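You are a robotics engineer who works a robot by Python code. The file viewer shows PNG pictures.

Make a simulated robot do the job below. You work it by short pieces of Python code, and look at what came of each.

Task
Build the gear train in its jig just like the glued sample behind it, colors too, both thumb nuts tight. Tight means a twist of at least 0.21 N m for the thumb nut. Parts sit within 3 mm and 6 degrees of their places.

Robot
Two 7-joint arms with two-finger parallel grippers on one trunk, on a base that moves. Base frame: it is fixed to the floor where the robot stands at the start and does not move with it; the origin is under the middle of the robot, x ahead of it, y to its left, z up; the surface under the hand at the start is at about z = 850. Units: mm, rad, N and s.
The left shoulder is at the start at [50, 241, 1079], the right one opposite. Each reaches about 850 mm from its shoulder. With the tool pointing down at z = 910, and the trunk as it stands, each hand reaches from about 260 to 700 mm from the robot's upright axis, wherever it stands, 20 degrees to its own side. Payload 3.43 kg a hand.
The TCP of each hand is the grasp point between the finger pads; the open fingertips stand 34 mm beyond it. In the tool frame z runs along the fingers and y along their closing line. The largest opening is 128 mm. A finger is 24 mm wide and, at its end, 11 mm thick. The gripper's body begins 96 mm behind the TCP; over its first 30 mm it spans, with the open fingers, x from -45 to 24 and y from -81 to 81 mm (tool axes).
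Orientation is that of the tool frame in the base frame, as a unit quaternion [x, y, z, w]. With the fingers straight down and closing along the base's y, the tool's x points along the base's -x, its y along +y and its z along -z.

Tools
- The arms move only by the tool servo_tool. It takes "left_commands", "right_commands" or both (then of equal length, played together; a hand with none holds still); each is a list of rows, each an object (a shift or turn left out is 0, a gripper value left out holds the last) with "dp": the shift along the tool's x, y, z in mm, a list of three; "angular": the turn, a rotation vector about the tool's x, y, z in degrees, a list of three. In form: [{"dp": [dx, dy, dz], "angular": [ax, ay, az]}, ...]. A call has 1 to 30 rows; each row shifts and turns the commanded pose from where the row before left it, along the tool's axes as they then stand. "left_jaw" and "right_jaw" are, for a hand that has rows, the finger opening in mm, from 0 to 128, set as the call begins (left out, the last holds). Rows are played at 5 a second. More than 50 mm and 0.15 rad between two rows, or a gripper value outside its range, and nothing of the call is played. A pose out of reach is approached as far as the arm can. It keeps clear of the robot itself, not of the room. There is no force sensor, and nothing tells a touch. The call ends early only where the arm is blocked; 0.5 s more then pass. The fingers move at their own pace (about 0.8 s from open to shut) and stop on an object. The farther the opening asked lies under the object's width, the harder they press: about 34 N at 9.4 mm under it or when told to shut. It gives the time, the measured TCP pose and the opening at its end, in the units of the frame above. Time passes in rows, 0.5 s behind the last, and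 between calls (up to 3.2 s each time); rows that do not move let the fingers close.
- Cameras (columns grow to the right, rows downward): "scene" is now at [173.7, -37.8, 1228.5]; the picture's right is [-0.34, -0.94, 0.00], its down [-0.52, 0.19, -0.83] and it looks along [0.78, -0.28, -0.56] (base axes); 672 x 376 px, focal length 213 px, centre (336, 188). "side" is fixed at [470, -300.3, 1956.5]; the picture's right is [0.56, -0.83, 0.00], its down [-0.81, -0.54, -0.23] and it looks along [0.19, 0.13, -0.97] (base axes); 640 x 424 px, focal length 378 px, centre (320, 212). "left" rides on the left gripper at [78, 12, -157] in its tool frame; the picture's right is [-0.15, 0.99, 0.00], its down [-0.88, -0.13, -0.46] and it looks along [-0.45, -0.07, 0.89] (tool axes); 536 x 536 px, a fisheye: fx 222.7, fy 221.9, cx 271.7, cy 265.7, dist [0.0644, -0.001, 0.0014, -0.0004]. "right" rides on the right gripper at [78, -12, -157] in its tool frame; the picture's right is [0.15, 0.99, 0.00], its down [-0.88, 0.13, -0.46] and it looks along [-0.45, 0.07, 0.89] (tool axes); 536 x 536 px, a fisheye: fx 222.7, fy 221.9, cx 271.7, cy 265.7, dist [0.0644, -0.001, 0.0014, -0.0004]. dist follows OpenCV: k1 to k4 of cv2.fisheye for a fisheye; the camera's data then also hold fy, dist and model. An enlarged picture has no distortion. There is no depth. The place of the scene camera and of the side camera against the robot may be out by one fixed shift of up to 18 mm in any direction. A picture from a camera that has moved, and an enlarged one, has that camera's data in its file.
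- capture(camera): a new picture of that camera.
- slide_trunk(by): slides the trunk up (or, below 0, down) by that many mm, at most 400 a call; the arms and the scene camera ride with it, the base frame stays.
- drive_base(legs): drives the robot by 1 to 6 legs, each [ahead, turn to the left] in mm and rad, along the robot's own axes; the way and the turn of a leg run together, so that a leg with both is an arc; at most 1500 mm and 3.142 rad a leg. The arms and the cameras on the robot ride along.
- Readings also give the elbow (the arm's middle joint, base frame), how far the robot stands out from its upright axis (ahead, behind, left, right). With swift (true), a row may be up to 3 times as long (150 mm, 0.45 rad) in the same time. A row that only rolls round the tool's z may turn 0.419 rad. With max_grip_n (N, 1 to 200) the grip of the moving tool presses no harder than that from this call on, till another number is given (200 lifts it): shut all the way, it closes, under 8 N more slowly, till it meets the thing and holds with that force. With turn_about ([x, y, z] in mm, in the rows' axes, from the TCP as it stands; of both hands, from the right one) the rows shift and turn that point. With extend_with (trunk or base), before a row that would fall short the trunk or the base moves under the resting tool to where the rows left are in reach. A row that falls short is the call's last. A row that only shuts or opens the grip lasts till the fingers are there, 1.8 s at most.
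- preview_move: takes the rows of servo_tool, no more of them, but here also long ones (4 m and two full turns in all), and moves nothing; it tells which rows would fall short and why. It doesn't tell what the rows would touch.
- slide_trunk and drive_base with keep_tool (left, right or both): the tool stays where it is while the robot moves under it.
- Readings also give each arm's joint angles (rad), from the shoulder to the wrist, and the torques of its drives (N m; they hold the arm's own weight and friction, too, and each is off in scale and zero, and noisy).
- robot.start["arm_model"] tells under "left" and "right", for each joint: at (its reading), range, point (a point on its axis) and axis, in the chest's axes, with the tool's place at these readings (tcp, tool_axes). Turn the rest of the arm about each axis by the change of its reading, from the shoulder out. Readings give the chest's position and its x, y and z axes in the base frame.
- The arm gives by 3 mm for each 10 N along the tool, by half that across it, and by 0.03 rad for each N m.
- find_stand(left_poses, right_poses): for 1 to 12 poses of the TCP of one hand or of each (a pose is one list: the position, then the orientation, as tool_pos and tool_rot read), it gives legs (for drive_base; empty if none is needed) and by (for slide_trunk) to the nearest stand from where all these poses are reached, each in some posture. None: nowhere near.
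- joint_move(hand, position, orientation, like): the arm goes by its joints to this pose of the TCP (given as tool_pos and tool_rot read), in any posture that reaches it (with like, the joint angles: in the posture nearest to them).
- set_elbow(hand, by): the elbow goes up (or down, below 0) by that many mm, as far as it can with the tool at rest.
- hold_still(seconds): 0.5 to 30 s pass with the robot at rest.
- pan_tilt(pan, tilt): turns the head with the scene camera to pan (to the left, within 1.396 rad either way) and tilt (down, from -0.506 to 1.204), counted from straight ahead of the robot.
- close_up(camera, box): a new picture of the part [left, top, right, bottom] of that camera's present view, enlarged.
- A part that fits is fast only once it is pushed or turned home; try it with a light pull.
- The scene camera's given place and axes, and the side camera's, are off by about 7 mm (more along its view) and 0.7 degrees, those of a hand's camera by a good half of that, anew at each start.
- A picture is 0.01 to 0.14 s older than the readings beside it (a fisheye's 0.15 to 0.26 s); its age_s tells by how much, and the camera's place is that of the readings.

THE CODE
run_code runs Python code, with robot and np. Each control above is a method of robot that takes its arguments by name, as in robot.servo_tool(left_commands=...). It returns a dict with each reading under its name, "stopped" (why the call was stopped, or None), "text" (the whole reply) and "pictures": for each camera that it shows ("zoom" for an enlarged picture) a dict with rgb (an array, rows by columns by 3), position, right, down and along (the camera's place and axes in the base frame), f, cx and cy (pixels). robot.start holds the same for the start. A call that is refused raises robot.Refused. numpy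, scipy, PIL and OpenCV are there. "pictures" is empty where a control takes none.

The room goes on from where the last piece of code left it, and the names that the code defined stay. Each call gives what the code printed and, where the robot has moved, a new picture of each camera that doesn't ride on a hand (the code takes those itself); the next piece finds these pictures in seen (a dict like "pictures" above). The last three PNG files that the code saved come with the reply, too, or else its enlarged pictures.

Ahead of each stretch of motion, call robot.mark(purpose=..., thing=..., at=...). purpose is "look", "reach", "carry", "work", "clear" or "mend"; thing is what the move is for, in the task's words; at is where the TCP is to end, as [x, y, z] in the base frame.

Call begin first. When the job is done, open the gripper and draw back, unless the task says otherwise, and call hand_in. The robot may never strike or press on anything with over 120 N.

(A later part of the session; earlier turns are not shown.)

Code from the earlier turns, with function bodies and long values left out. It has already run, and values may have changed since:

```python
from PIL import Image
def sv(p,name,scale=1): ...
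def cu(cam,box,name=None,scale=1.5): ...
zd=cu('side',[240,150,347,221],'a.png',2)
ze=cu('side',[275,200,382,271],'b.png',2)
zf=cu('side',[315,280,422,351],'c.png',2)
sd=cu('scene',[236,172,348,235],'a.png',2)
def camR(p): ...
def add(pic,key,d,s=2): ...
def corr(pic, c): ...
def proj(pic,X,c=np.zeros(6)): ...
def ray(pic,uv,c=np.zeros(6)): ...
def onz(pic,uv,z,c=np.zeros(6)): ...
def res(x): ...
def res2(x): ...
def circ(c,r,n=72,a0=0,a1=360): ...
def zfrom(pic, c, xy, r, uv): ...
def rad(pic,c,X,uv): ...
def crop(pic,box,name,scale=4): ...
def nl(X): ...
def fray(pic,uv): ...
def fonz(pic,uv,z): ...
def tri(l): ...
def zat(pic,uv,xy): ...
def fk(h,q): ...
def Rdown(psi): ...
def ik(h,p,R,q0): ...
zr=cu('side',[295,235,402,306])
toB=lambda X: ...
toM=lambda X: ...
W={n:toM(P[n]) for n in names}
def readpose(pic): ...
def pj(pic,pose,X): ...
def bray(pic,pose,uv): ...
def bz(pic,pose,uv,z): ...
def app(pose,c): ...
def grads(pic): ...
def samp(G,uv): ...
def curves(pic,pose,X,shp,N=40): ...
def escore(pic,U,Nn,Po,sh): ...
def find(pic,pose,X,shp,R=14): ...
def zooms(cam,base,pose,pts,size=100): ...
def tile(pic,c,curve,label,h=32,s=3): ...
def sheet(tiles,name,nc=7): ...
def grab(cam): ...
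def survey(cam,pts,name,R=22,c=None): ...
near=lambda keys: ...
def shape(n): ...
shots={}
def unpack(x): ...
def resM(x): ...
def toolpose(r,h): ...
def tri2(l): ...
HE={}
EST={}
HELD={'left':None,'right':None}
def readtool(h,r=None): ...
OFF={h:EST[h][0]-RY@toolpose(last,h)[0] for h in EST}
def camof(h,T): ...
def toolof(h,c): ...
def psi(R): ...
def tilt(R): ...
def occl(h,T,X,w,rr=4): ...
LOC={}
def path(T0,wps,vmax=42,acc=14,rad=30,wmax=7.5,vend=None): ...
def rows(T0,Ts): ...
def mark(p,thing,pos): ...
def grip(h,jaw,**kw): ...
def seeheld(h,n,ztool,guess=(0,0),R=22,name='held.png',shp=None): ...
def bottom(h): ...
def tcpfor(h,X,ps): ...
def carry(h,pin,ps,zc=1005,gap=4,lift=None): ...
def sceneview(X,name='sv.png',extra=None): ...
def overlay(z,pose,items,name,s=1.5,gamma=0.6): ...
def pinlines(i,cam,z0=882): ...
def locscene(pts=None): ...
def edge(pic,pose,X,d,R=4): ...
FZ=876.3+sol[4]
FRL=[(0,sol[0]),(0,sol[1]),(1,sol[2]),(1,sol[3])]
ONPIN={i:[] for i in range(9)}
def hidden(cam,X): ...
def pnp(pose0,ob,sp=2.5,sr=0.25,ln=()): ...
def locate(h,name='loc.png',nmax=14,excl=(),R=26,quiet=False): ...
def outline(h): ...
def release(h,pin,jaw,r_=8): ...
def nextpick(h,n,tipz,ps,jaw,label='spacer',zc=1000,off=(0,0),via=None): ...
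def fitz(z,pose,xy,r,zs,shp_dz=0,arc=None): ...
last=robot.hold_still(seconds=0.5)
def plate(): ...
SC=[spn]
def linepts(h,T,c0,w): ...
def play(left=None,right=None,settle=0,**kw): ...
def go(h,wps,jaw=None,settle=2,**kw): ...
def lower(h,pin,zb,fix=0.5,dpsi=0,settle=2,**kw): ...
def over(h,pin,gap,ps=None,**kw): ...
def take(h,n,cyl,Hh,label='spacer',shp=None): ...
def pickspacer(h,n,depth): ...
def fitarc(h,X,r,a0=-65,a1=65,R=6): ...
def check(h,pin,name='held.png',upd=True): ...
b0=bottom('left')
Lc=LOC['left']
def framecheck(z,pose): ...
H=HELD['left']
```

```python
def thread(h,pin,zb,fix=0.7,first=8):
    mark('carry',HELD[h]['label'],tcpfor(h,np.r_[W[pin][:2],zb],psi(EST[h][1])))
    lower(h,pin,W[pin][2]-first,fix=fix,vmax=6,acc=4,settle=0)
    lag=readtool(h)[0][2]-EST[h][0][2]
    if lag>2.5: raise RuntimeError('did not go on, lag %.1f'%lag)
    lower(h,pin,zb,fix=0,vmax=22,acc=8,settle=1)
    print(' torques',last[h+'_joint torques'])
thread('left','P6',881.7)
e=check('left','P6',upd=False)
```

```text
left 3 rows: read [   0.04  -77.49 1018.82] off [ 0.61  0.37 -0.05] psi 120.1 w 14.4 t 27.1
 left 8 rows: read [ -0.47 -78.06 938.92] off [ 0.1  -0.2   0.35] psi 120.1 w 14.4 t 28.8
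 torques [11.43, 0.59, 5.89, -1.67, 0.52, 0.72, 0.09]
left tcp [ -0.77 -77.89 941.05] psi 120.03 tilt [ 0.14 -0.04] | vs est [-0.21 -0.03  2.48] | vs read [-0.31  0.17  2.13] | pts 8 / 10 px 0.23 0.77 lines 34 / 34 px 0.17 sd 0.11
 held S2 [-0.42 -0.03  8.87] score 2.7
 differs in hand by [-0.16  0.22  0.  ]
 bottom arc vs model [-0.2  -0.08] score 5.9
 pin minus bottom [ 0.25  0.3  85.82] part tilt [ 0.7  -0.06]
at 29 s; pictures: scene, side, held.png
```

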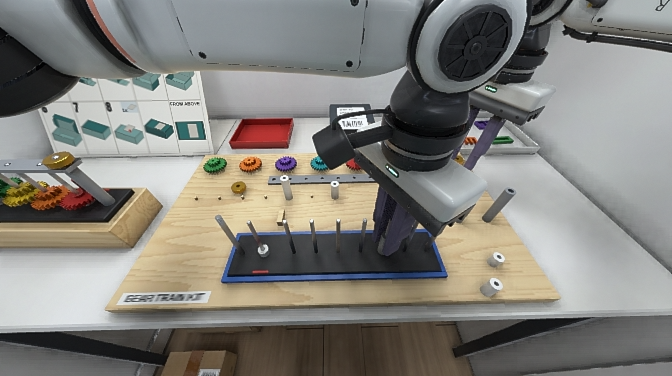

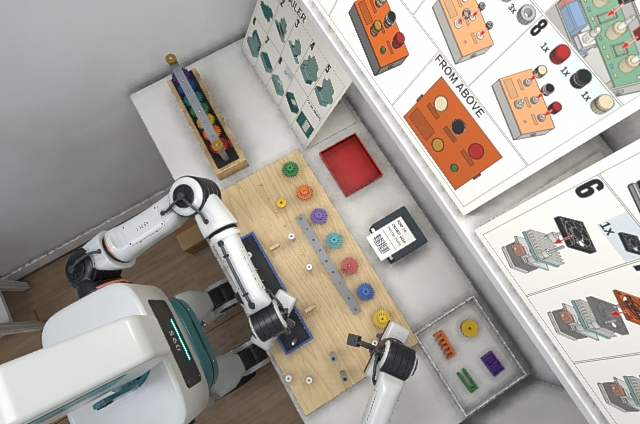

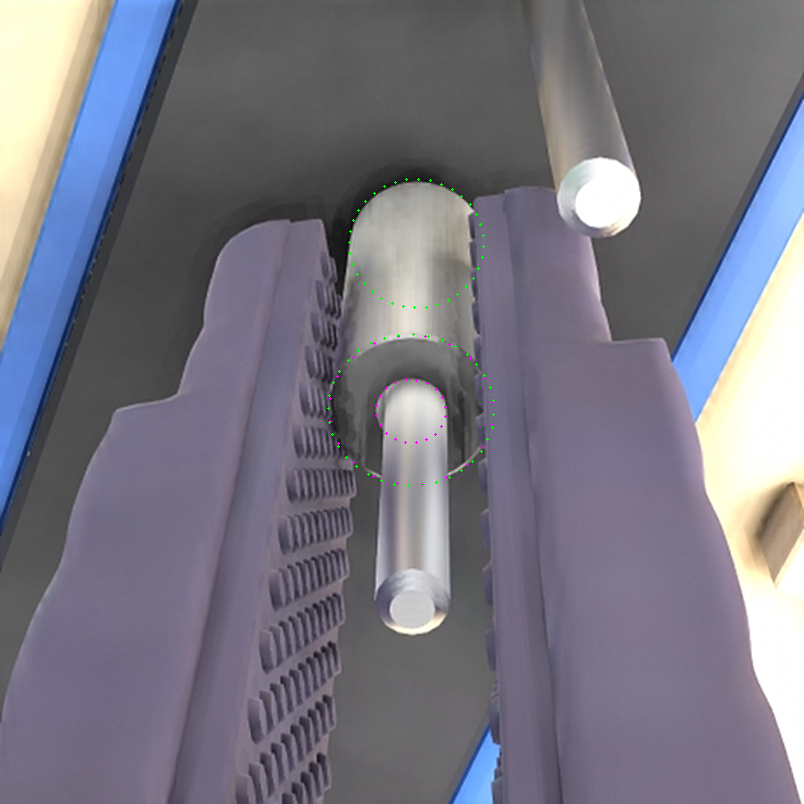

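```python
EST['left']=(np.array([-0.6,-77.9,938.6]),EST['left'][1])
def thread(h,pin,zb,fix=0.7,first=8):
    mark('carry',HELD[h]['label'],tcpfor(h,np.r_[W[pin][:2],zb],psi(EST[h][1])))
    lower(h,pin,W[pin][2]-first,fix=fix,vmax=6,acc=4,settle=0)
    lag=readtool(h)[0][2]-EST[h][0][2]
    if lag>2.5: raise RuntimeError('did not go on, lag %.1f'%lag)
    lower(h,pin,zb,fix=0,vmax=22,acc=8,settle=0)
    print(' bottom by reading %.1f'%(readtool(h)[0][2]-bottom(h)[2]),' torques',last[h+'_joint torques'])
release('left','P6',28); ONPIN[6].append((8,882,930))
nextpick('left','S3',935,120,30,zc=985)
plate(); T=locate('left',None)
pickspacer('left','S3',28)
```

```text
left 1 rows: read [ -2.72 -79.13 938.42] off [-2.12 -1.23 -0.18] psi 120.1 w 27.7 t 29.8
 left 15 rows: read [130.97  90.31 968.82] off [ 1.06 -2.7  -0.18] psi 120.1 w 29.8 t 32.9
 plate shift n,l,turn(mm at end) [ 0.13 -0.16  0.37] pins 9 res 0.02 head [-0.06  0.11 -0.35]
left tcp [130.73  90.42 969.87] psi 120.05 tilt [-0.31 -0.05] | vs est [ 0.83 -2.59  0.87] | vs read [-0.23  0.11  1.05] | pts 10 / 13 px 0.38 1.22 lines 10 / 10 px 0.48 sd 0.21
 left 5 rows: read [130.76  93.53 929.92] off [ 0.86  0.52 -2.95] psi 120.1 w 29.8 t 34.4
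 left 1 rows: read [130.81  93.66 929.92] off [ 0.91  0.66 -2.95] psi 120.1 w 14.5 t 35.1
left tcp [129.49  94.46 931.27] psi 120.02 tilt [-0.3  -0.02] | vs est [-0.41  1.45 -1.59] | vs read [-1.32  0.8   1.35] | pts 8 / 8 px 0.27 0.94 lines 7 / 7 px 0.38 sd 0.25
 expected [-1.48 -0.35  4.4 ]
 held S3 [-1.62  0.09  4.4 ] score 2.4
at 35 s; pictures: scene, side, held.png
```

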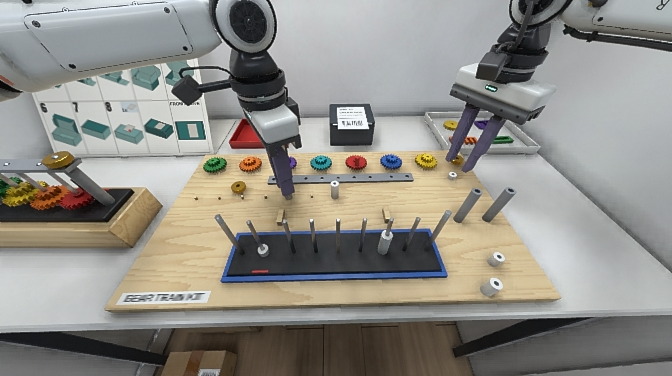

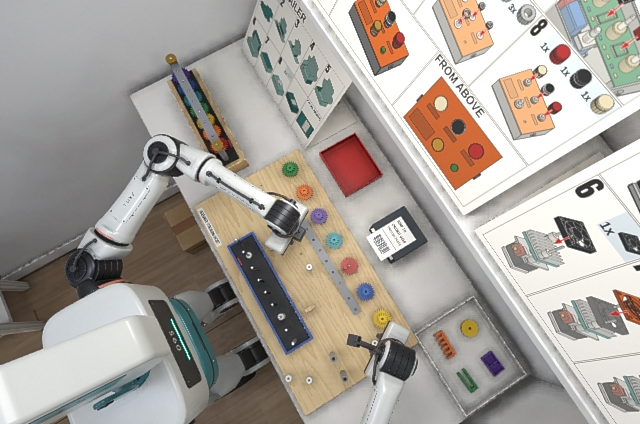

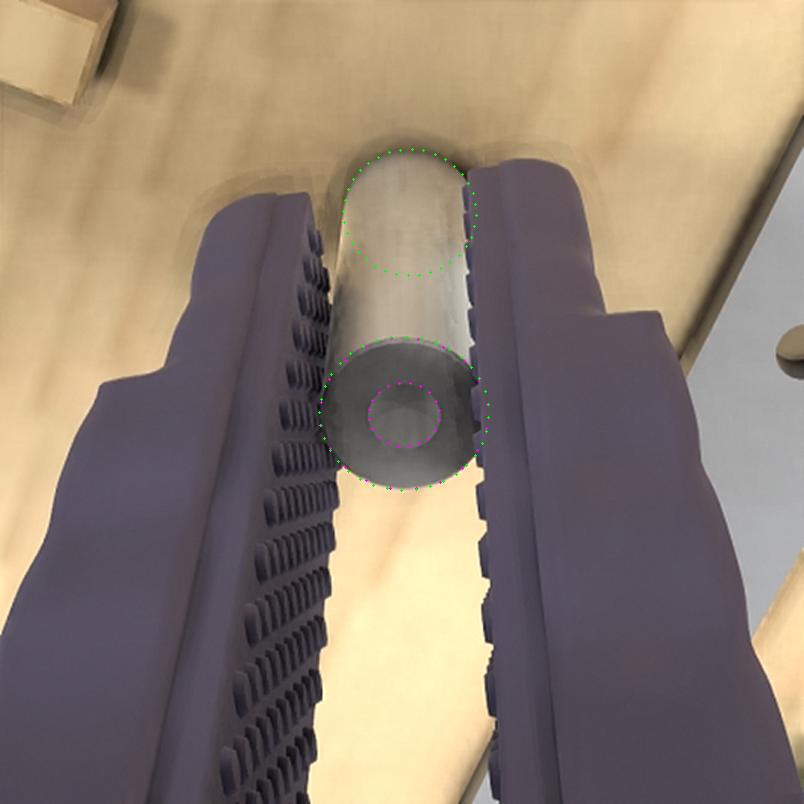

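```python
def aim(h,pin,tol=0.9,gap=1.5,ps=None):
    e=check(h,pin)
    for k in range(3):
        if np.linalg.norm(e[:2])<tol: break
        over(h,pin,gap,ps); e=check(h,pin)
    return e
carry('left','P7',120,lift=975,gap=4)
e=aim('left','P7'); sceneview(W['P7']);
```

```text
left 16 rows: read [  -0.78 -112.09 1036.22] off [0.11 0.55 0.81] psi 120.1 w 14.4 t 38.6
left tcp [  -0.09 -111.66 1035.41] psi 119.99 tilt [-0.17 -0.18] | vs est [0.8  0.98 0.01] | vs read [ 0.69  0.43 -0.81] | pts 12 / 14 px 0.21 0.89 lines 37 / 37 px 0.42 sd 0.19
 held S3 [-1.66 -0.05  4.4 ] score 1.9
 bottom arc vs model [-0.07 -0.19] score 6.1
 pin minus bottom [-0.48 -0.63 -4.01] part tilt [-0.31 -0.34]
at 39 s; pictures: scene, side, held.png, sv.png
```

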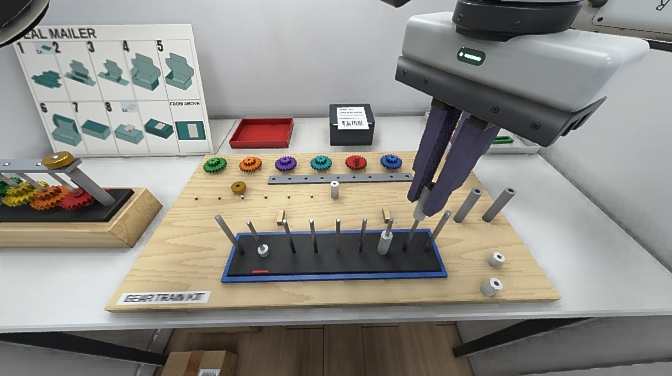

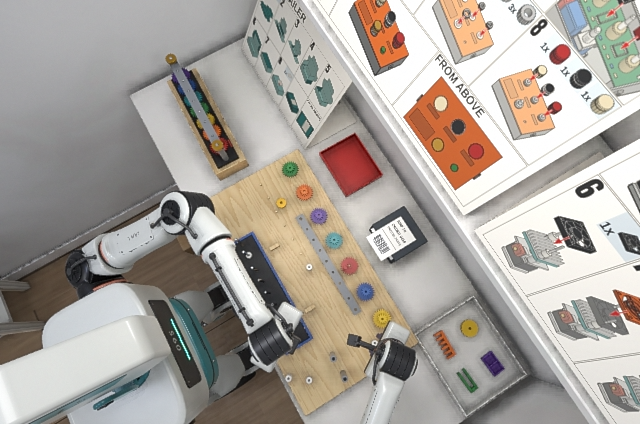

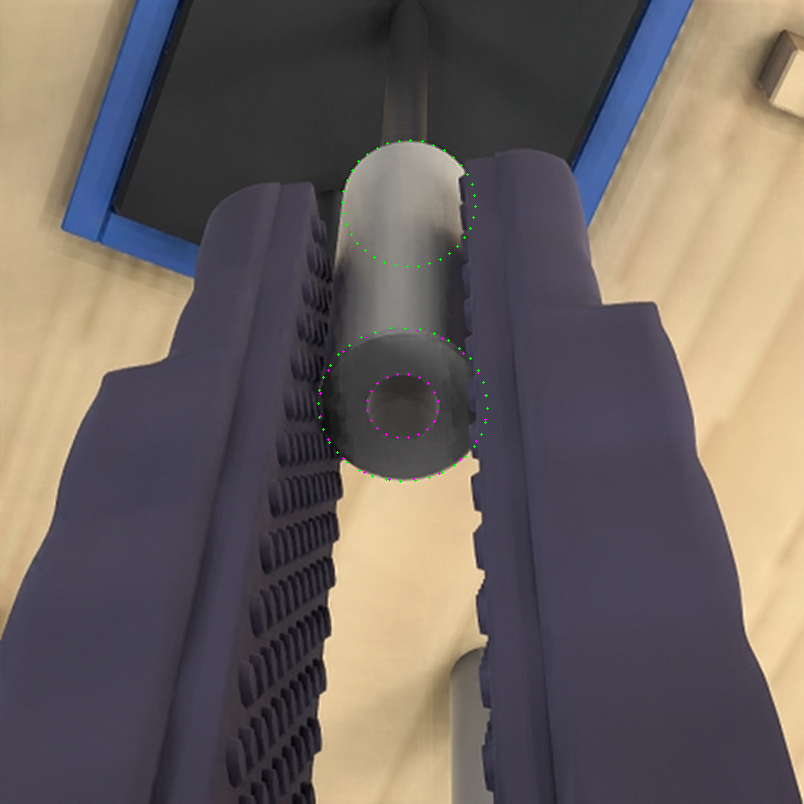

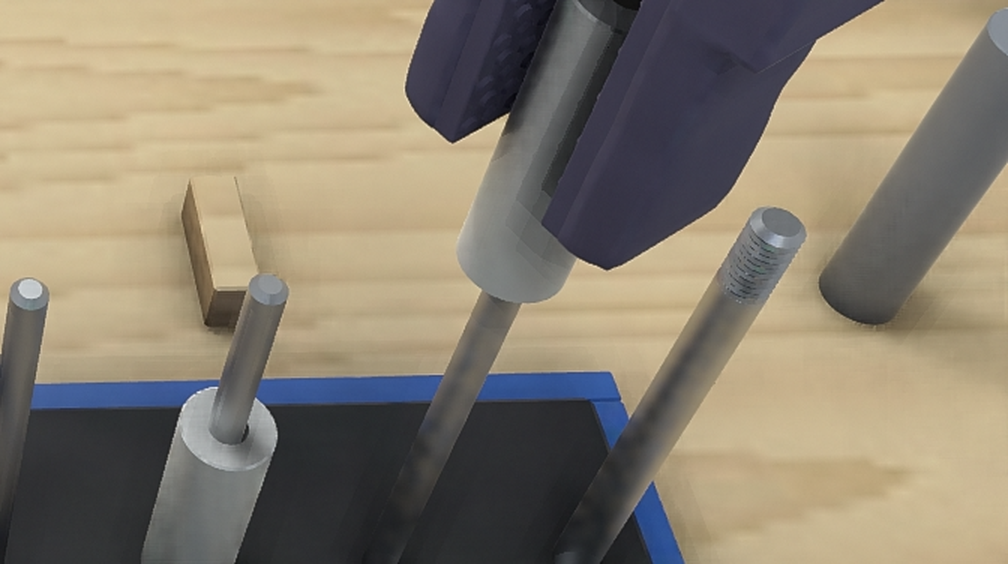

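```python
thread('left','P7',881.7,fix=0.8)
def toothphase(z,pose,c,r,N,zz_,a0=0,a1=360,col=None,plot=False):
    """angle (deg, mod 360/N) of a tooth's middle, from the gear colour along a circle"""
    a=np.arange(a0,a1,0.5); X=np.stack([c[0]+r*np.cos(np.radians(a)),c[1]+r*np.sin(np.radians(a)),zz_+0*a],1)
    px=samp(z['rgb'].astype(np.float32),pj(z,pose,X))
    Xi=np.stack([c[0]+(r-4.5 if N==24 else r-5)*np.cos(np.radians(a)),c[1]+(r-4.5 if N==24 else r-5)*np.sin(np.radians(a)),zz_+0*a],1)
    ref=np.median(samp(z['rgb'].astype(np.float32),pj(z,pose,Xi)),0)
    s=-np.linalg.norm(px-ref,axis=1); s-=s.mean(); f=(s*np.exp(1j*N*np.radians(a))).mean()
    return np.degrees(np.angle(f))/N%(360/N),abs(f)
sidep=shots['side']['pose']; PH={}
for n,z in [('green',zd),('orange',zd),('purple',ze),('teal',ze),('red',zr),('blue',zf),('yellow',zf)]:
    w=toothphase(z,sidep,W[n],24.3,24,882.7); p=toothphase(z,sidep,W[n],12.5,12,892.7) if n!='red' else None
    print(n,np.round(w,2),None if p is None else np.round(p,2)); PH[n]=(w[0],None if p is None else p[0])
print('crank dir',np.degrees(np.arctan2(*(W['crank']-W['red'])[1::-1])))
def gearpts(c,zz_,N,ph):
    R=N; out=[]
    for k in range(N):
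        a=np.radians(ph+k*360/N)
        for r_ in (R-2.5,R,R+2): out.append([c[0]+r_*np.cos(a),c[1]+r_*np.sin(a),zz_])
    return np.array(out)
z=dict(zf); overlay(zf,sidep,[(gearpts(W[n],882.7,24,PH[n][0]),(255,0,0)) for n in('blue','yellow')]+[(gearpts(W[n],892.7,12,PH[n][1]),(255,0,255)) for n in('blue','yellow')],'a.png',2,1)
overlay(sd,shots['scene0']['pose'],[(gearpts(W[n],882.7,24,PH[n][0]),(0,255,255)) for n in('orange','green','purple')]+[(gearpts(W[n],892.7,12,PH[n][1]),(255,255,255)) for n in('orange','green','purple')]+[(gearpts(W[n],874.7,24,PH[n][0])[2::3],(255,255,0)) for n in('orange','green','purple')],'b0.png',4,.7)
Image.open('b0.png').crop((400,200,2300,660)).resize((1425,345)).save('b.png')
```

```text
left 4 rows: read [  -2.92 -111.78 1030.72] off [-2.45  0.38  7.32] psi 120.1 w 14.4 t 39.5
Traceback (most recent call last):
  File "code43", line 2, in <module>
    thread('left','P7',881.7,fix=0.8)
    ~~~~~~^^^^^^^^^^^^^^^^^^^^^^^^^^^
  File "code41", line 7, in thread
    if lag>2.5: raise RuntimeError('did not go on, lag %.1f'%lag)
                ^^^^^^^^^^^^^^^^^^^^^^^^^^^^^^^^^^^^^^^^^^^^^^^^^
RuntimeError: did not go on, lag 7.3
at 40 s; pictures: scene, side
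```

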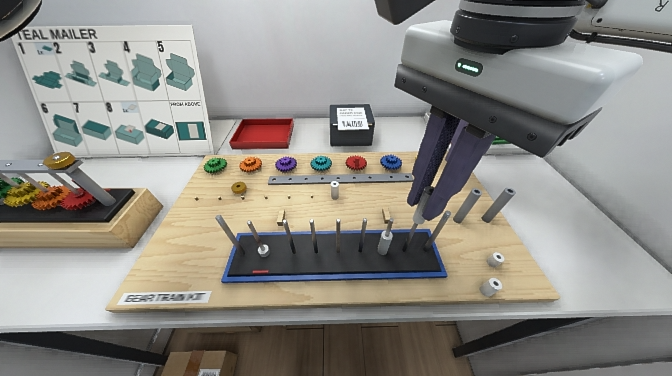

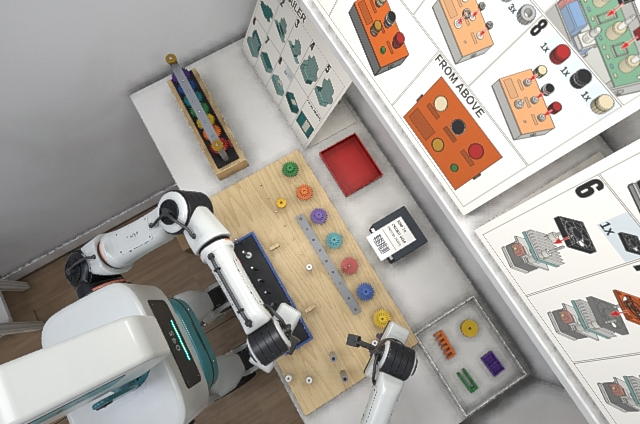

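```python
Ecmd=EST['left']; print('cmd',Ecmd[0],last['left_joint torques'])
e=check('left','P7',upd=False); sceneview(W['P7']);
```

```text
cmd [  -0.47 -112.16 1023.4 ] [7.33, 2.16, 2.37, -0.87, -0.07, 0.3, 0.11]
left tcp [  -2.68 -111.8  1031.3 ] psi 120.01 tilt [-0.03 -0.32] | vs est [-2.2   0.37  7.9 ] | vs read [ 0.24 -0.02  0.58] | pts 12 / 14 px 0.21 0.98 lines 36 / 36 px 0.39 sd 0.17
 held S3 [-1.66 -0.04  4.4 ] score 2.0
 bottom arc vs model [-0.02  0.02] score 6.1
 pin minus bottom [ 1.95 -0.35  0.09] part tilt [-0.17 -0.48]
at 40 s; pictures: held.png, sv.png
```

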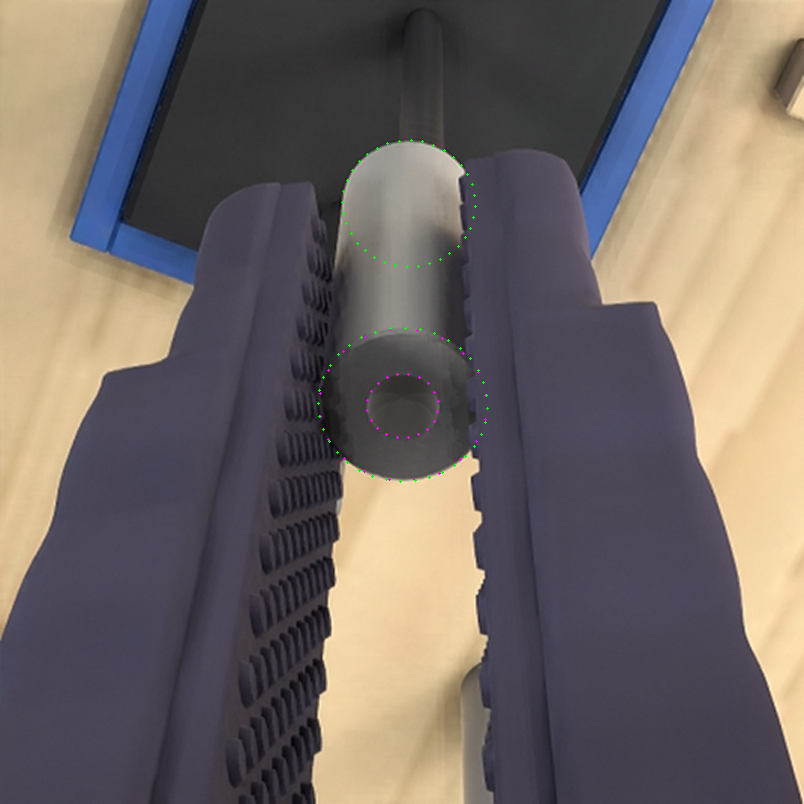

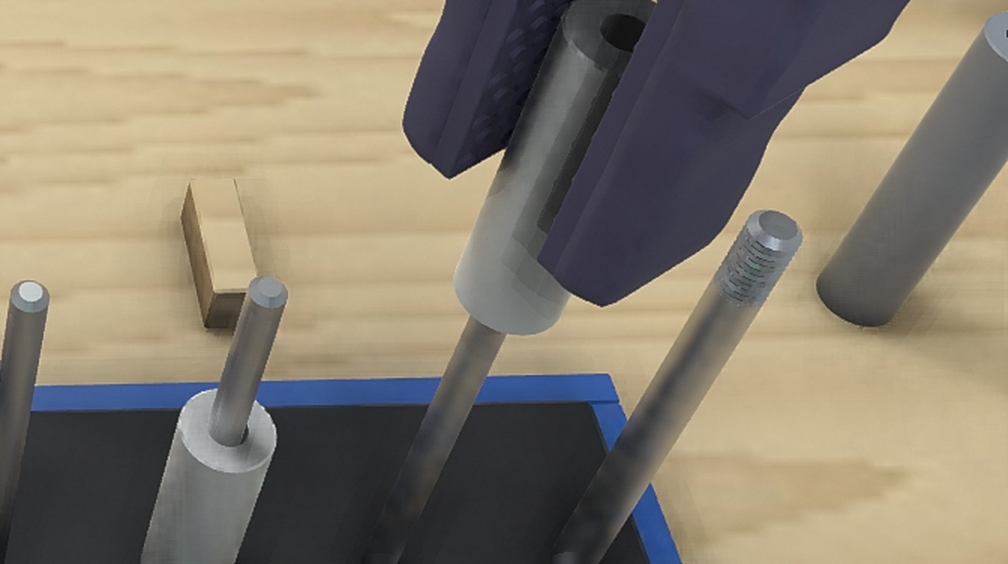

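```python
EST['left']=(np.array([-2.68,-111.8,1023.4]),EST['left'][1])
mark('mend','spacer',[-0.7,-112.1,1032.5])
go('left',[([-2.68,-111.8,1030.5],None),([-1.4,-112.05,1032.5],None)],vmax=6,acc=4,rad=1,settle=3)
e=check('left','P7',upd=False)
```

```text
left 7 rows: read [  -1.37 -112.7  1030.92] off [ 0.03 -0.65 -1.58] psi 120.1 w 14.4 t 41.0
left tcp [  -0.5  -112.91 1032.88] psi 119.99 tilt [-0.19 -0.21] | vs est [ 0.9  -0.86  0.38] | vs read [ 0.87 -0.21  1.96] | pts 12 / 14 px 0.30 0.98 lines 36 / 36 px 0.56 sd 0.24
 held S3 [-1.67 -0.04  4.4 ] score 2.0
 bottom arc vs model [-0.    0.02] score 6.3
 pin minus bottom [-0.05  0.65 -1.48] part tilt [-0.32 -0.37]
at 41 s; pictures: scene, side, held.png
```

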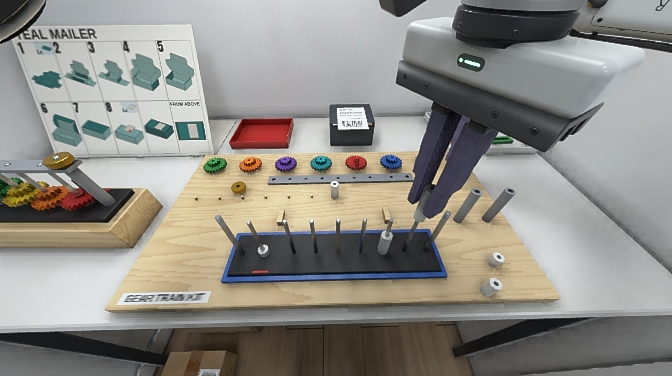

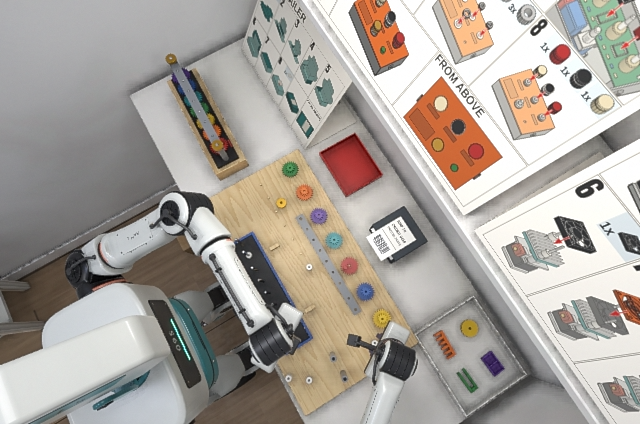

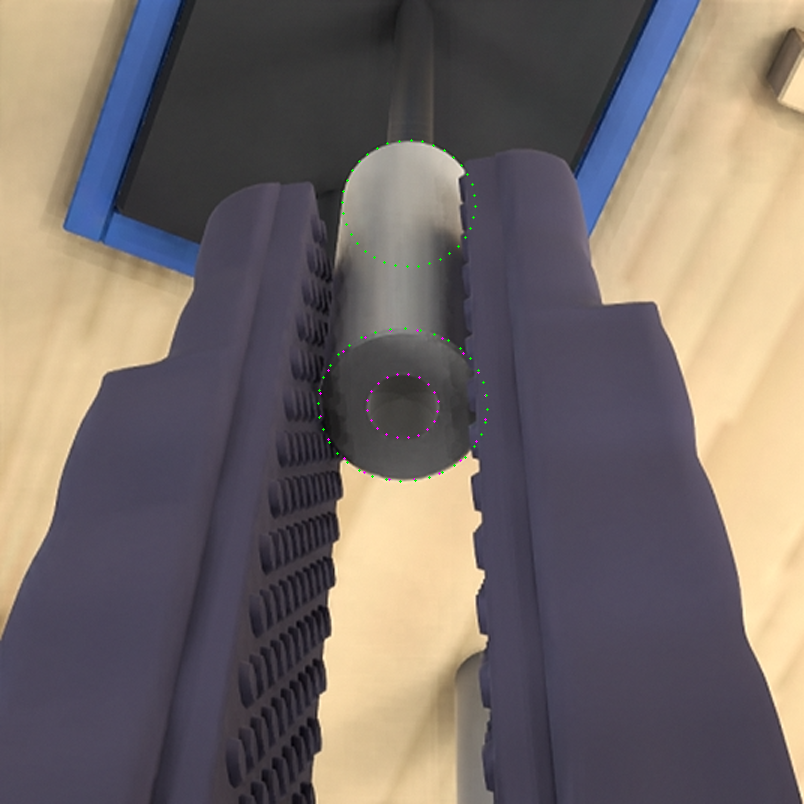

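```python
def thread(h,pin,zb,fix=0.5,first=6):
    mark('carry',HELD[h]['label'],tcpfor(h,np.r_[W[pin][:2],zb],psi(EST[h][1])))
    lower(h,pin,W[pin][2]-first,fix=fix,vmax=3.5,acc=3,settle=0)
    lag=readtool(h)[0][2]-EST[h][0][2]
    if lag>2.8: raise RuntimeError('did not go on, lag %.1f'%lag)
    lower(h,pin,zb,fix=0,vmax=22,acc=8,settle=0)
    print(' bottom by reading %.1f'%(readtool(h)[0][2]-bottom(h)[2]),' torques',last[h+'_joint torques'])
thread('left','P7',881.7,fix=0.4)
```

```text
left 4 rows: read [  -0.11 -114.21 1026.42] off [ 0.42 -1.56  1.02] psi 120.1 w 14.4 t 42.0
 left 7 rows: read [  -1.06 -112.67  943.32] off [-0.54 -0.02  0.21] psi 120.1 w 14.4 t 43.8
 bottom by reading 881.9  torques [12.31, 3.63, 5.95, -2.13, 0.03, 0.12, 0.11]
at 44 s; pictures: scene, side
```

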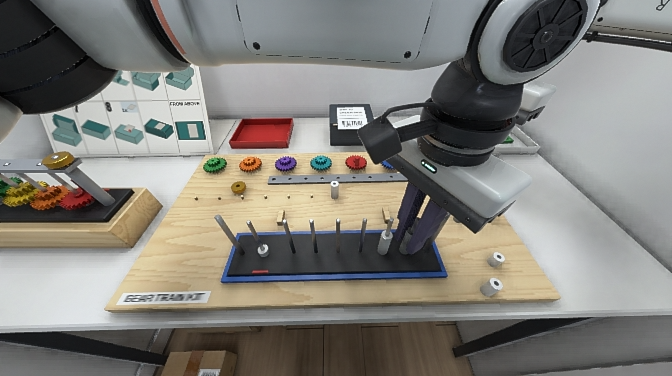

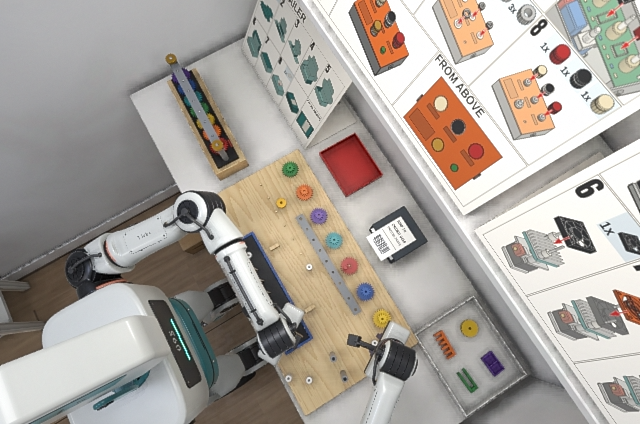

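```python
def toothphase(z,pose,c,r,N,zz_,a0=0,a1=360):
    """angle (deg, mod 360/N) of a tooth's middle, from the gear colour along a circle"""
    a=np.arange(a0,a1,0.5); ring=lambda r: np.stack([c[0]+r*np.cos(np.radians(a)),c[1]+r*np.sin(np.radians(a)),zz_+0*a],1)
    im=z['rgb'].astype(np.float32); px=samp(im,pj(z,pose,ring(r)))
    ref=np.median(samp(im,pj(z,pose,ring(r-4.2))),0)
    s=-np.linalg.norm(px-ref,axis=1); s-=s.mean(); f=(s*np.exp(1j*N*np.radians(a))).mean()
    return np.degrees(np.angle(f))/N%(360/N),abs(f)
sidep=shots['side']['pose']; PH={}
for n,z in [('green',zd),('orange',zd),('purple',ze),('teal',ze),('red',zr),('blue',zf),('yellow',zf)]:
    w=toothphase(z,sidep,W[n],24.3,24,882.7); p=toothphase(z,sidep,W[n],12.5,12,892.7) if n!='red' else None
    print(n,np.round(w,2),None if p is None else np.round(p,2)); PH[n]=(w[0],None if p is None else p[0])
print('crank dir',np.degrees(np.arctan2(*(W['crank']-W['red'])[1::-1])))
def gearpts(c,zz_,N,ph):
    R=N; out=[]
    for k in range(N):
        a=np.radians(ph+k*360/N)
        for r_ in (R-2.5,R,R+2): out.append([c[0]+r_*np.cos(a),c[1]+r_*np.sin(a),zz_])
    return np.array(out)
overlay(zf,sidep,[(gearpts(W[n],882.7,24,PH[n][0]),(255,0,0)) for n in('blue','yellow')]+[(gearpts(W[n],892.7,12,PH[n][1]),(255,0,255)) for n in('blue','yellow')],'a.png',4,1)
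Image.open('a.png').crop((900,0,1900,1200)).save('a.png')
overlay(sd,shots['scene0']['pose'],[(gearpts(W[n],882.7,24,PH[n][0]),(0,255,255)) for n in('orange','green','purple')]+[(gearpts(W[n],892.7,12,PH[n][1]),(255,255,255)) for n in('orange','green','purple')]+[(gearpts(W[n],874.7,24,PH[n][0])[2::3],(255,255,0)) for n in('orange','green','purple')],'b.png',4,.7)
Image.open('b.png').crop((400,200,1600,660)).save('b.png')
```

```text
green [ 7.56 29.17] [ 0.01 32.89]
orange [ 7.44 29.4 ] [ 0.   31.55]
purple [ 7.48 34.66] [ 0.01 31.16]
teal [ 7.45 37.94] [29.82 32.03]
red [14.96 22.09] None
blue [ 7.52 32.25] [29.69 29.34]
yellow [ 7.34 37.17] [29.64 36.92]
crank dir 178.59737437526155
at 44 s; pictures: a.png, b.png
```

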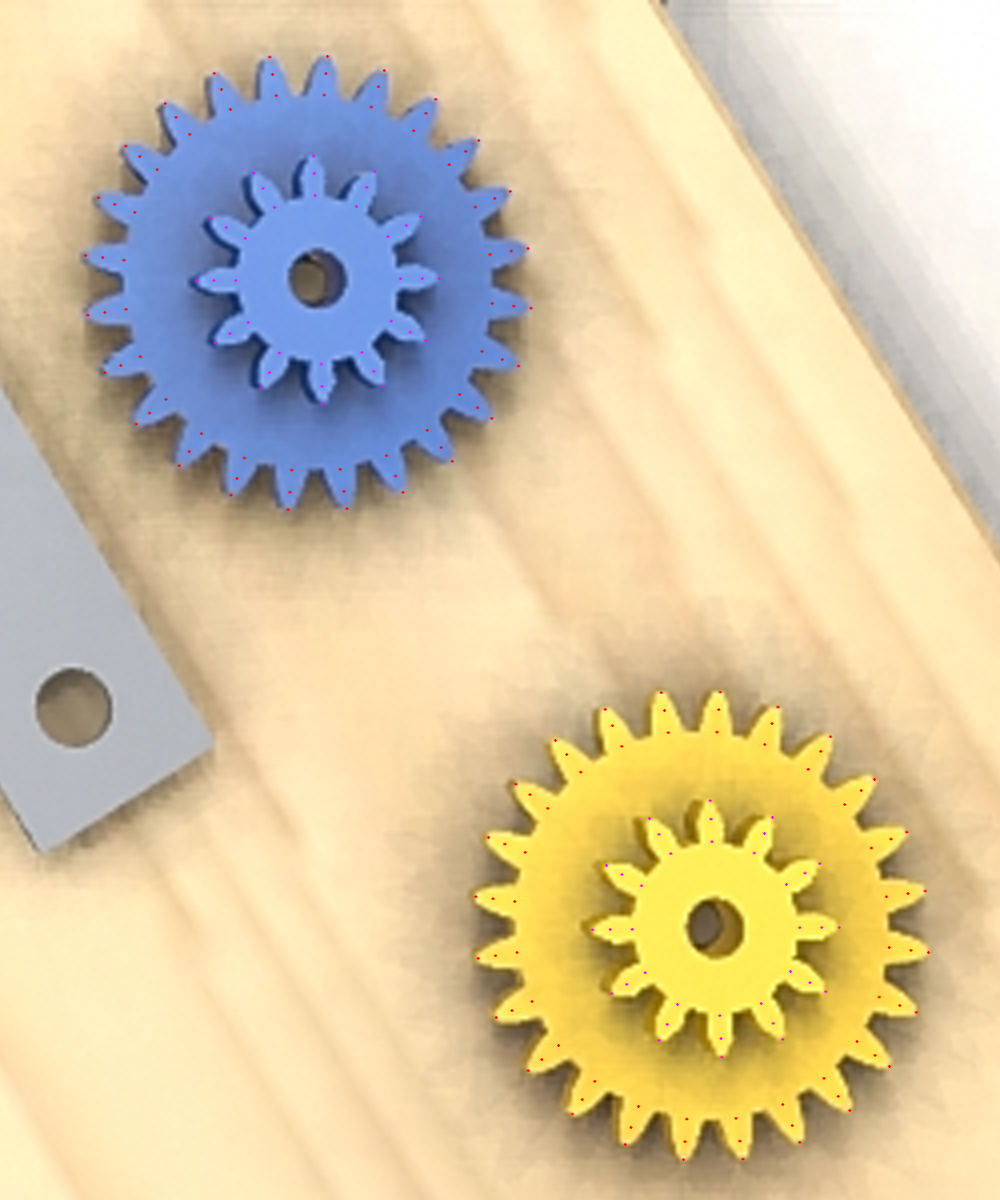

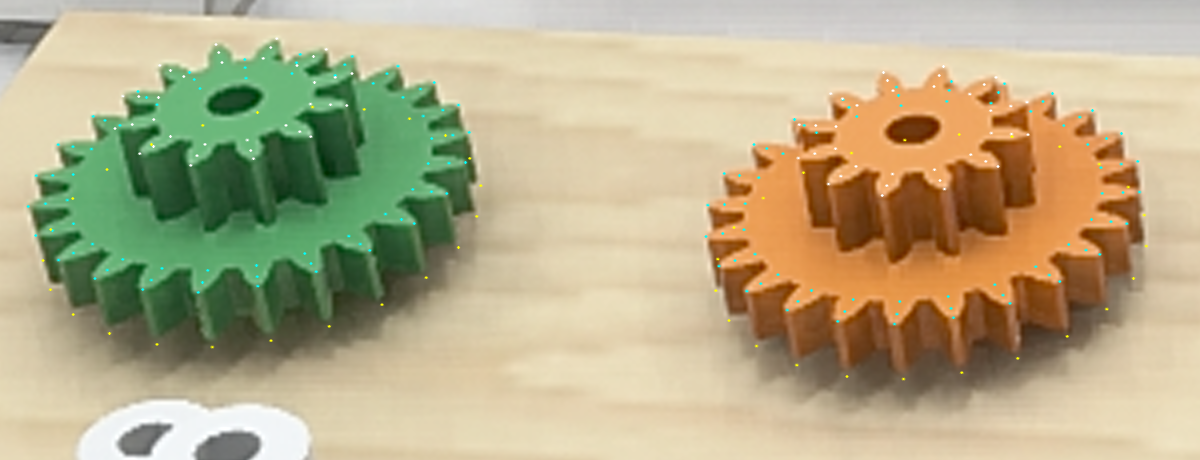

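```python
release('left','P7',28); ONPIN[7].append((8,882,939))
nextpick('left','orange',903,105,42,label='orange gear',zc=995)
plate(); T=locate('right',None)
pickspacer('right','S5',8)
```

```text
left 1 rows: read [  -1.1  -112.58  943.22] off [-0.58  0.07  0.11] psi 120.1 w 27.6 t 44.8
 left 20 rows: read [233.77 195.   936.12] off [ 3.88 -1.03 -0.88] psi 105.0 w 41.6 t 48.9
 plate shift n,l,turn(mm at end) [ 0.05 -0.21  0.34] pins 9 res 0.02 head [-0.18  0.05  1.17]
right tcp [ 180.16 -268.65  943.48] psi 120.03 tilt [-0.08 -0.11] | vs est [0.22 0.07 0.11] | vs read [ 0.39  0.44 -0.56] | pts 7 / 8 px 0.14 0.26 lines 9 / 12 px 1.74 sd 0.28
 right 5 rows: read [ 177.5  -266.41  907.64] off [-1.44  1.53 -0.18] psi 120.1 w 29.9 t 50.3
 right 1 rows: read [ 177.45 -266.54  907.64] off [-1.49  1.39 -0.18] psi 119.9 w 14.7 t 51.1
right tcp [ 178.18 -267.49  906.95] psi 119.99 tilt [-0.14 -0.1 ] | vs est [-0.75  0.45 -0.87] | vs read [ 0.73 -0.94 -0.69] | pts 6 / 6 px 0.28 0.36 lines 10 / 11 px 0.99 sd 0.22
 expected [-0.76  0.5  25.13]
 held S5 [-0.67 -0.09 25.13] score 2.6
at 51 s; pictures: scene, side, held.png
```

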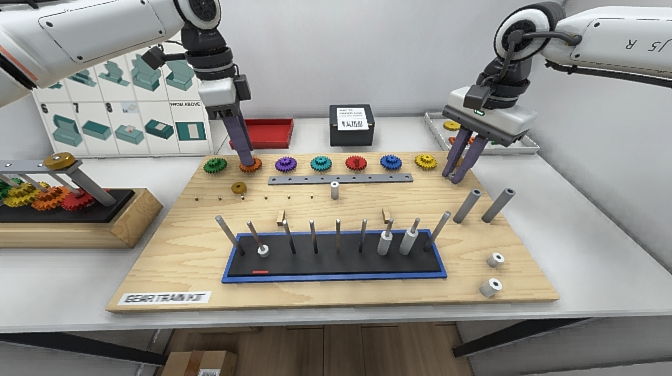

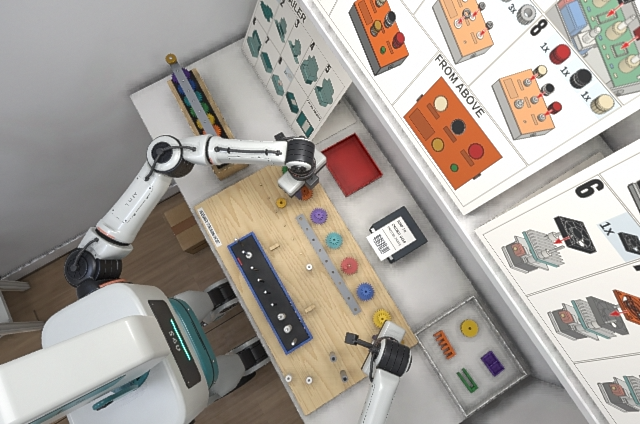

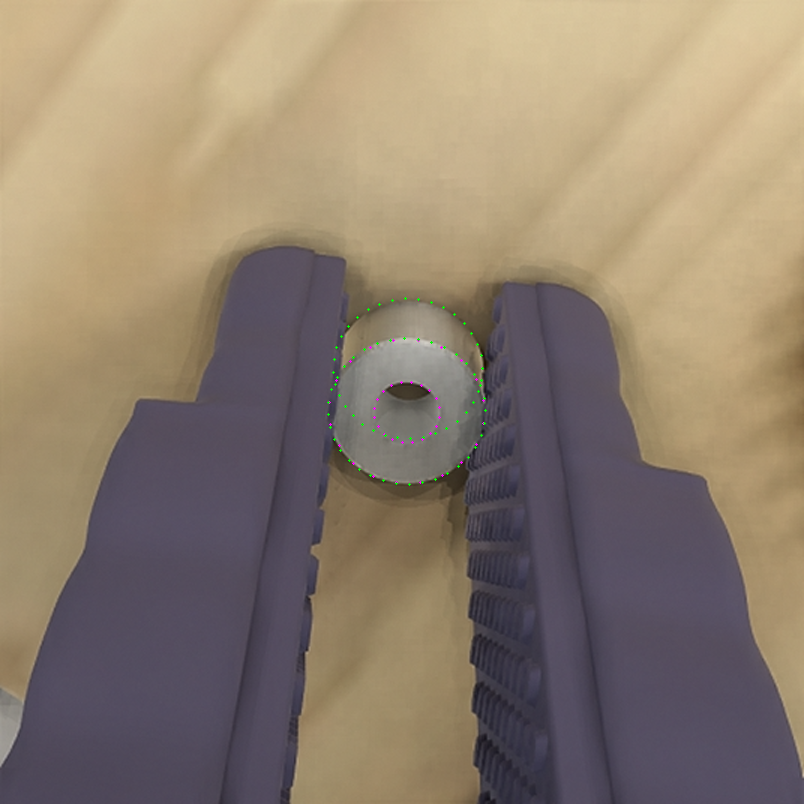

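```python
def over(h,pin,gap,ps=None,gain=0.8,**kw):
    T=EST[h]; e=W[pin]+[0,0,gap]-(T[0]+T[1]@bottom(h)); ps0=psi(T[1]); ps=ps0 if ps is None else ps
    e=e*[gain,gain,1]+(Rdown(ps0)-Rdown(ps))@bottom(h)
    go(h,[(T[0]+e,ps)],**dict(dict(vmax=6,acc=4),**kw))
def aim(h,pin,tol=0.85,gap=1.3,ps=None):
    e=check(h,pin)
    for k in range(3):
        if np.linalg.norm(e[:2])<tol and e[2]>-2.6: break
        over(h,pin,gap if e[2]<-gap else -e[2],ps); e=check(h,pin)
    return e
carry('right','P2',120,lift=965,gap=3.5)
e=aim('right','P2'); sceneview(W['P2']);
```

```text
right 18 rows: read [   0.18   66.17 1011.14] off [0.43 0.55 0.51] psi 119.9 w 14.5 t 54.8
right tcp [   1.63   67.95 1010.74] psi 120.01 tilt [-0.06 -0.01] | vs est [1.88 2.32 0.11] | vs read [ 1.45  1.78 -0.4 ] | pts 6 / 10 px 0.18 0.23 lines 18 / 18 px 0.18 sd 0.82
 held S5 [-0.57 -0.07 25.13] score 1.9
 bottom arc vs model [-0.1   0.03] score 4.0
 pin minus bottom [-1.92 -2.25 -3.61] part tilt [ 0.31 -0.35]
 right 4 rows: read [  -3.02   65.2  1008.64] off [-3.11 -0.95  0.21] psi 120.1 w 14.5 t 55.7
right tcp [  -1.43   65.13 1009.3 ] psi 120.01 tilt [ 0.04 -0.04] | vs est [-1.52 -1.02  0.87] | vs read [ 1.59 -0.07  0.66] | pts 7 / 10 px 0.10 0.26 lines 18 / 18 px 0.26 sd 0.28
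 held S5 [-0.58 -0.06 25.13] score 1.9
 bottom arc vs model [0. 0.] score 4.1
 pin minus bottom [ 1.08  0.59 -2.17] part tilt [ 0.4  -0.38]
 right 4 rows: read [  -2.68   63.81 1008.14] off [-2.12 -1.79 -0.29] psi 120.1 w 14.5 t 56.6
right tcp [  -1.49   64.53 1008.01] psi 120.01 tilt [-0.   -0.07] | vs est [-0.92 -1.08 -0.42] | vs read [ 1.2   0.71 -0.13] | pts 7 / 10 px 0.07 0.20 lines 17 / 17 px 0.07 sd 0.26
 held S5 [-0.59 -0.06 25.13] score 2.0
 bottom arc vs model [-0.  0.] score 4.4
 pin minus bottom [ 1.16  1.21 -0.88] part tilt [ 0.36 -0.4 ]
 right 4 rows: read [  -1.5    64.82 1010.94] off [-0.94 -0.68  2.93] psi 120.1 w 14.5 t 57.5
right tcp [  -0.48   65.51 1009.06] psi 120.02 tilt [-0.02 -0.05] | vs est [0.08 0.02 1.05] | vs read [ 1.02  0.7  -1.88] | pts 7 / 10 px 0.12 0.33 lines 18 / 18 px 0.18 sd 0.28
 held S5 [-0.59 -0.06 25.13] score 2.0
 bottom arc vs model [0. 0.] score 4.2
 pin minus bottom [ 0.17  0.22 -1.93] part tilt [ 0.34 -0.39]
at 58 s; pictures: scene, side, held.png, sv.png
```

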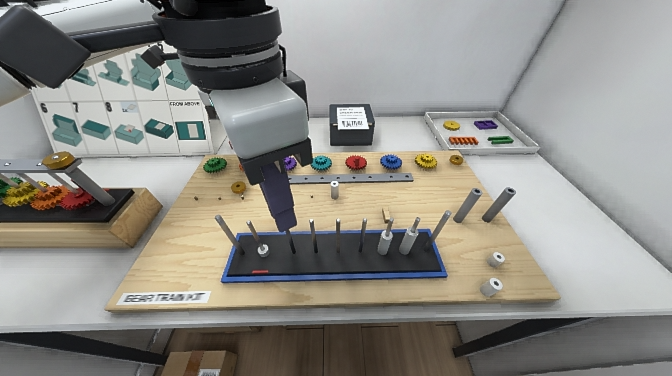

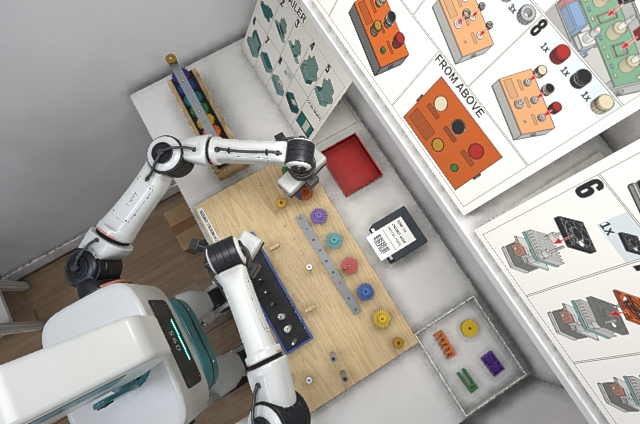

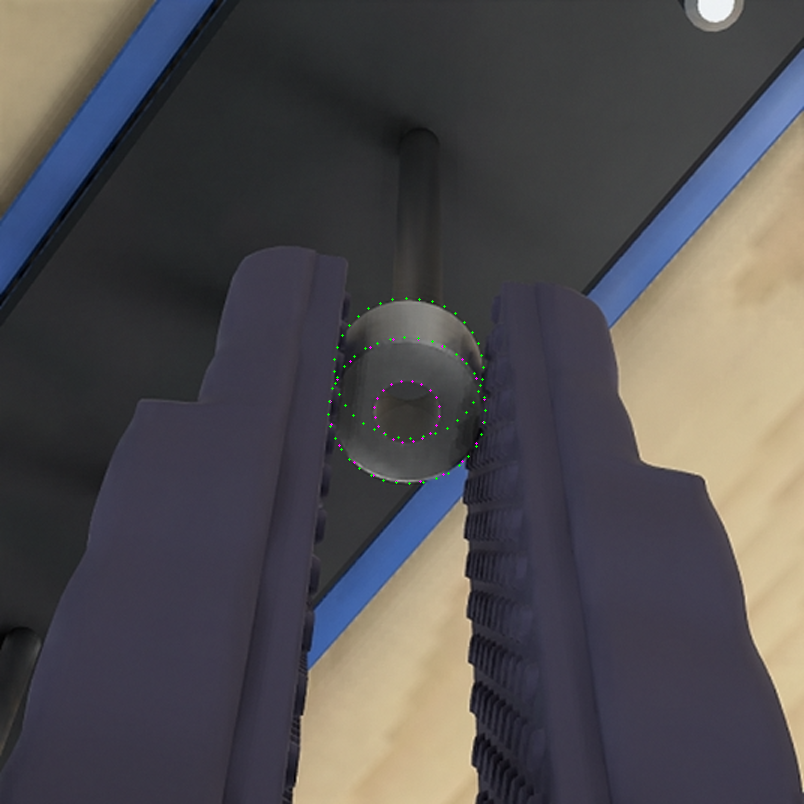

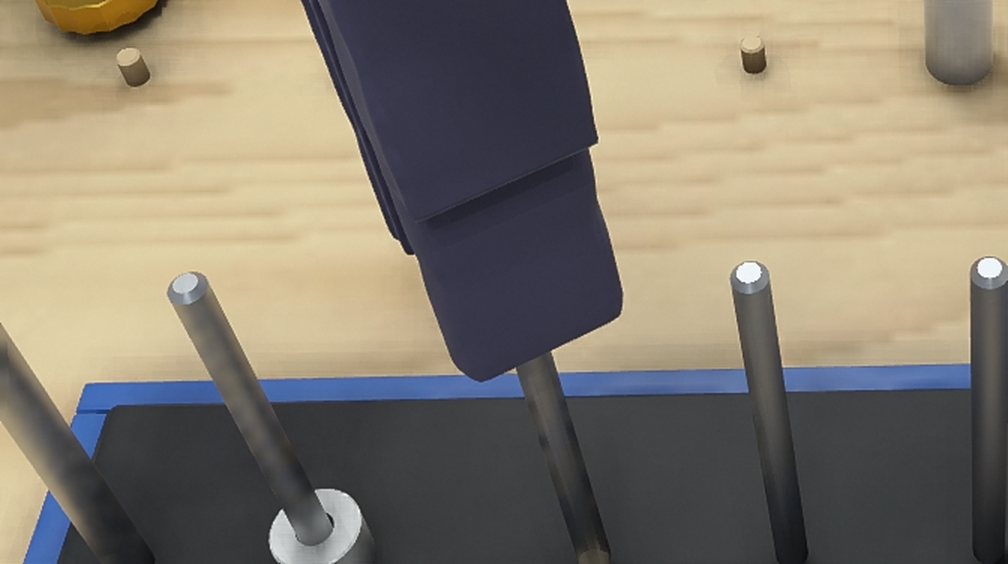

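```python
OFF['right']=OFF['right']+[0.8,0.4,-0.3]
thread('right','P2',881.7,fix=0.5)
```

```text
right 4 rows: read [  -0.45   66.78 1000.04] off [-0.05  1.16 -1.09] psi 120.1 w 14.5 t 58.6
 right 7 rows: read [ -0.84  67.14 919.54] off [-0.44  1.52  0.71] psi 120.1 w 14.5 t 60.1
 bottom by reading 882.4  torques [7.78, 3.39, 4.62, -2.25, -0.03, -0.03, 0.02]
at 60 s; pictures: scene, side
```

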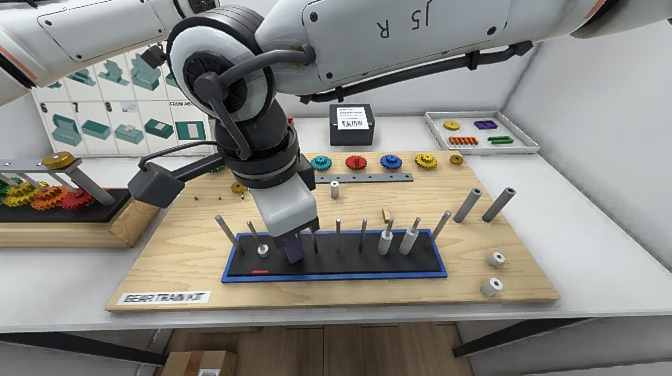

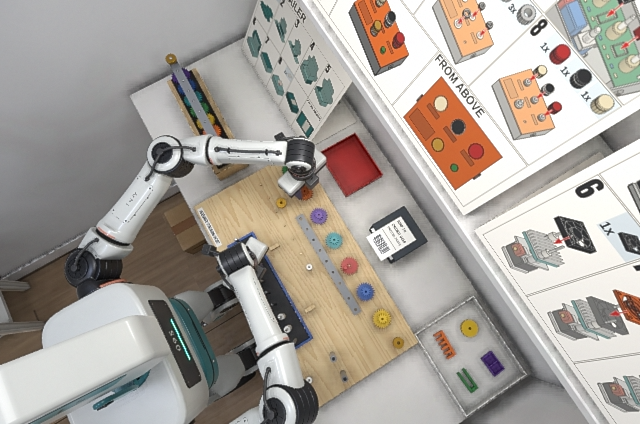

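```python
release('right','P2',28); ONPIN[2].append((8,882,894))
nextpick('right','S4',917,120,30,zc=980)
plate(); T=locate('right',None)
pickspacer('right','S4',22)
assert 13.5<last['right_width']<16.5
carry('right','P5',120,lift=975,gap=3.5)
e=aim('right','P5'); sceneview(W['P5']);
```

```text
right 1 rows: read [ -1.16  66.88 917.64] off [-0.76  1.26 -1.19] psi 120.1 w 28.7 t 61.1
 right 14 rows: read [128.97  -2.78 948.54] off [-0.93  0.18 -2.46] psi 119.9 w 29.6 t 63.9
 plate shift n,l,turn(mm at end) [ 0.08 -0.25  0.31] pins 9 res 0.01 head [-0.06  0.1  -0.43]
right tcp [129.24  -3.61 949.  ] psi 120.01 tilt [-0.   -0.32] | vs est [-0.65 -0.64 -2.  ] | vs read [ 0.27 -0.82  0.46] | pts 10 / 12 px 0.16 0.63 lines 4 / 4 px 0.65 sd 0.31
 right 4 rows: read [130.47  -1.74 921.74] off [0.57 1.23 0.98] psi 119.9 w 29.6 t 65.3
 right 1 rows: read [131.39  -2.74 922.14] off [1.49 0.23 1.38] psi 119.9 w 14.6 t 66.1
right tcp [130.66  -2.79 921.51] psi 120.02 tilt [-0.05 -0.31] | vs est [0.76 0.18 0.74] | vs read [-0.73 -0.05 -0.63] | pts 6 / 7 px 0.09 0.22 lines 3 / 3 px 0.17 sd 0.51
 expected [ 0.28 -0.71 12.74]
 held S4 [ 0.39 -0.02 12.74] score 3.0
 right 13 rows: read [  -0.8   -41.69 1026.04] off [-1.01  0.64  0.8 ] psi 119.9 w 14.6 t 68.9
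right tcp [   0.45  -43.02 1026.6 ] psi 120.15 tilt [-0.01 -0.11] | vs est [ 0.24 -0.69  1.36] | vs read [ 1.25 -1.33  0.56] | pts 13 / 14 px 0.19 1.93 lines 18 / 18 px 0.16 sd 0.19
 held S4 [ 0.47 -0.09 12.74] score 1.7
 bottom arc vs model [ 0.16 -0.04] score 5.3
 pin minus bottom [-0.11  0.67 -4.86] part tilt [-0.18  0.06]
 right 4 rows: read [  -0.19  -40.4  1022.44] off [-0.55  2.08 -0.6 ] psi 119.9 w 14.6 t 69.8
right tcp [   0.51  -42.43 1021.86] psi 120.16 tilt [ 0.08 -0.1 ] | vs est [ 0.15  0.05 -1.18] | vs read [ 0.7  -2.03 -0.58] | pts 12 / 14 px 0.16 0.42 lines 18 / 18 px 0.27 sd 0.17
 held S4 [ 0.46 -0.09 12.74] score 1.7
 bottom arc vs model [-0.  0.] score 5.6
 pin minus bottom [-0.25  0.07 -0.12] part tilt [-0.09  0.07]
at 70 s; pictures: scene, side, held.png, sv.png
```

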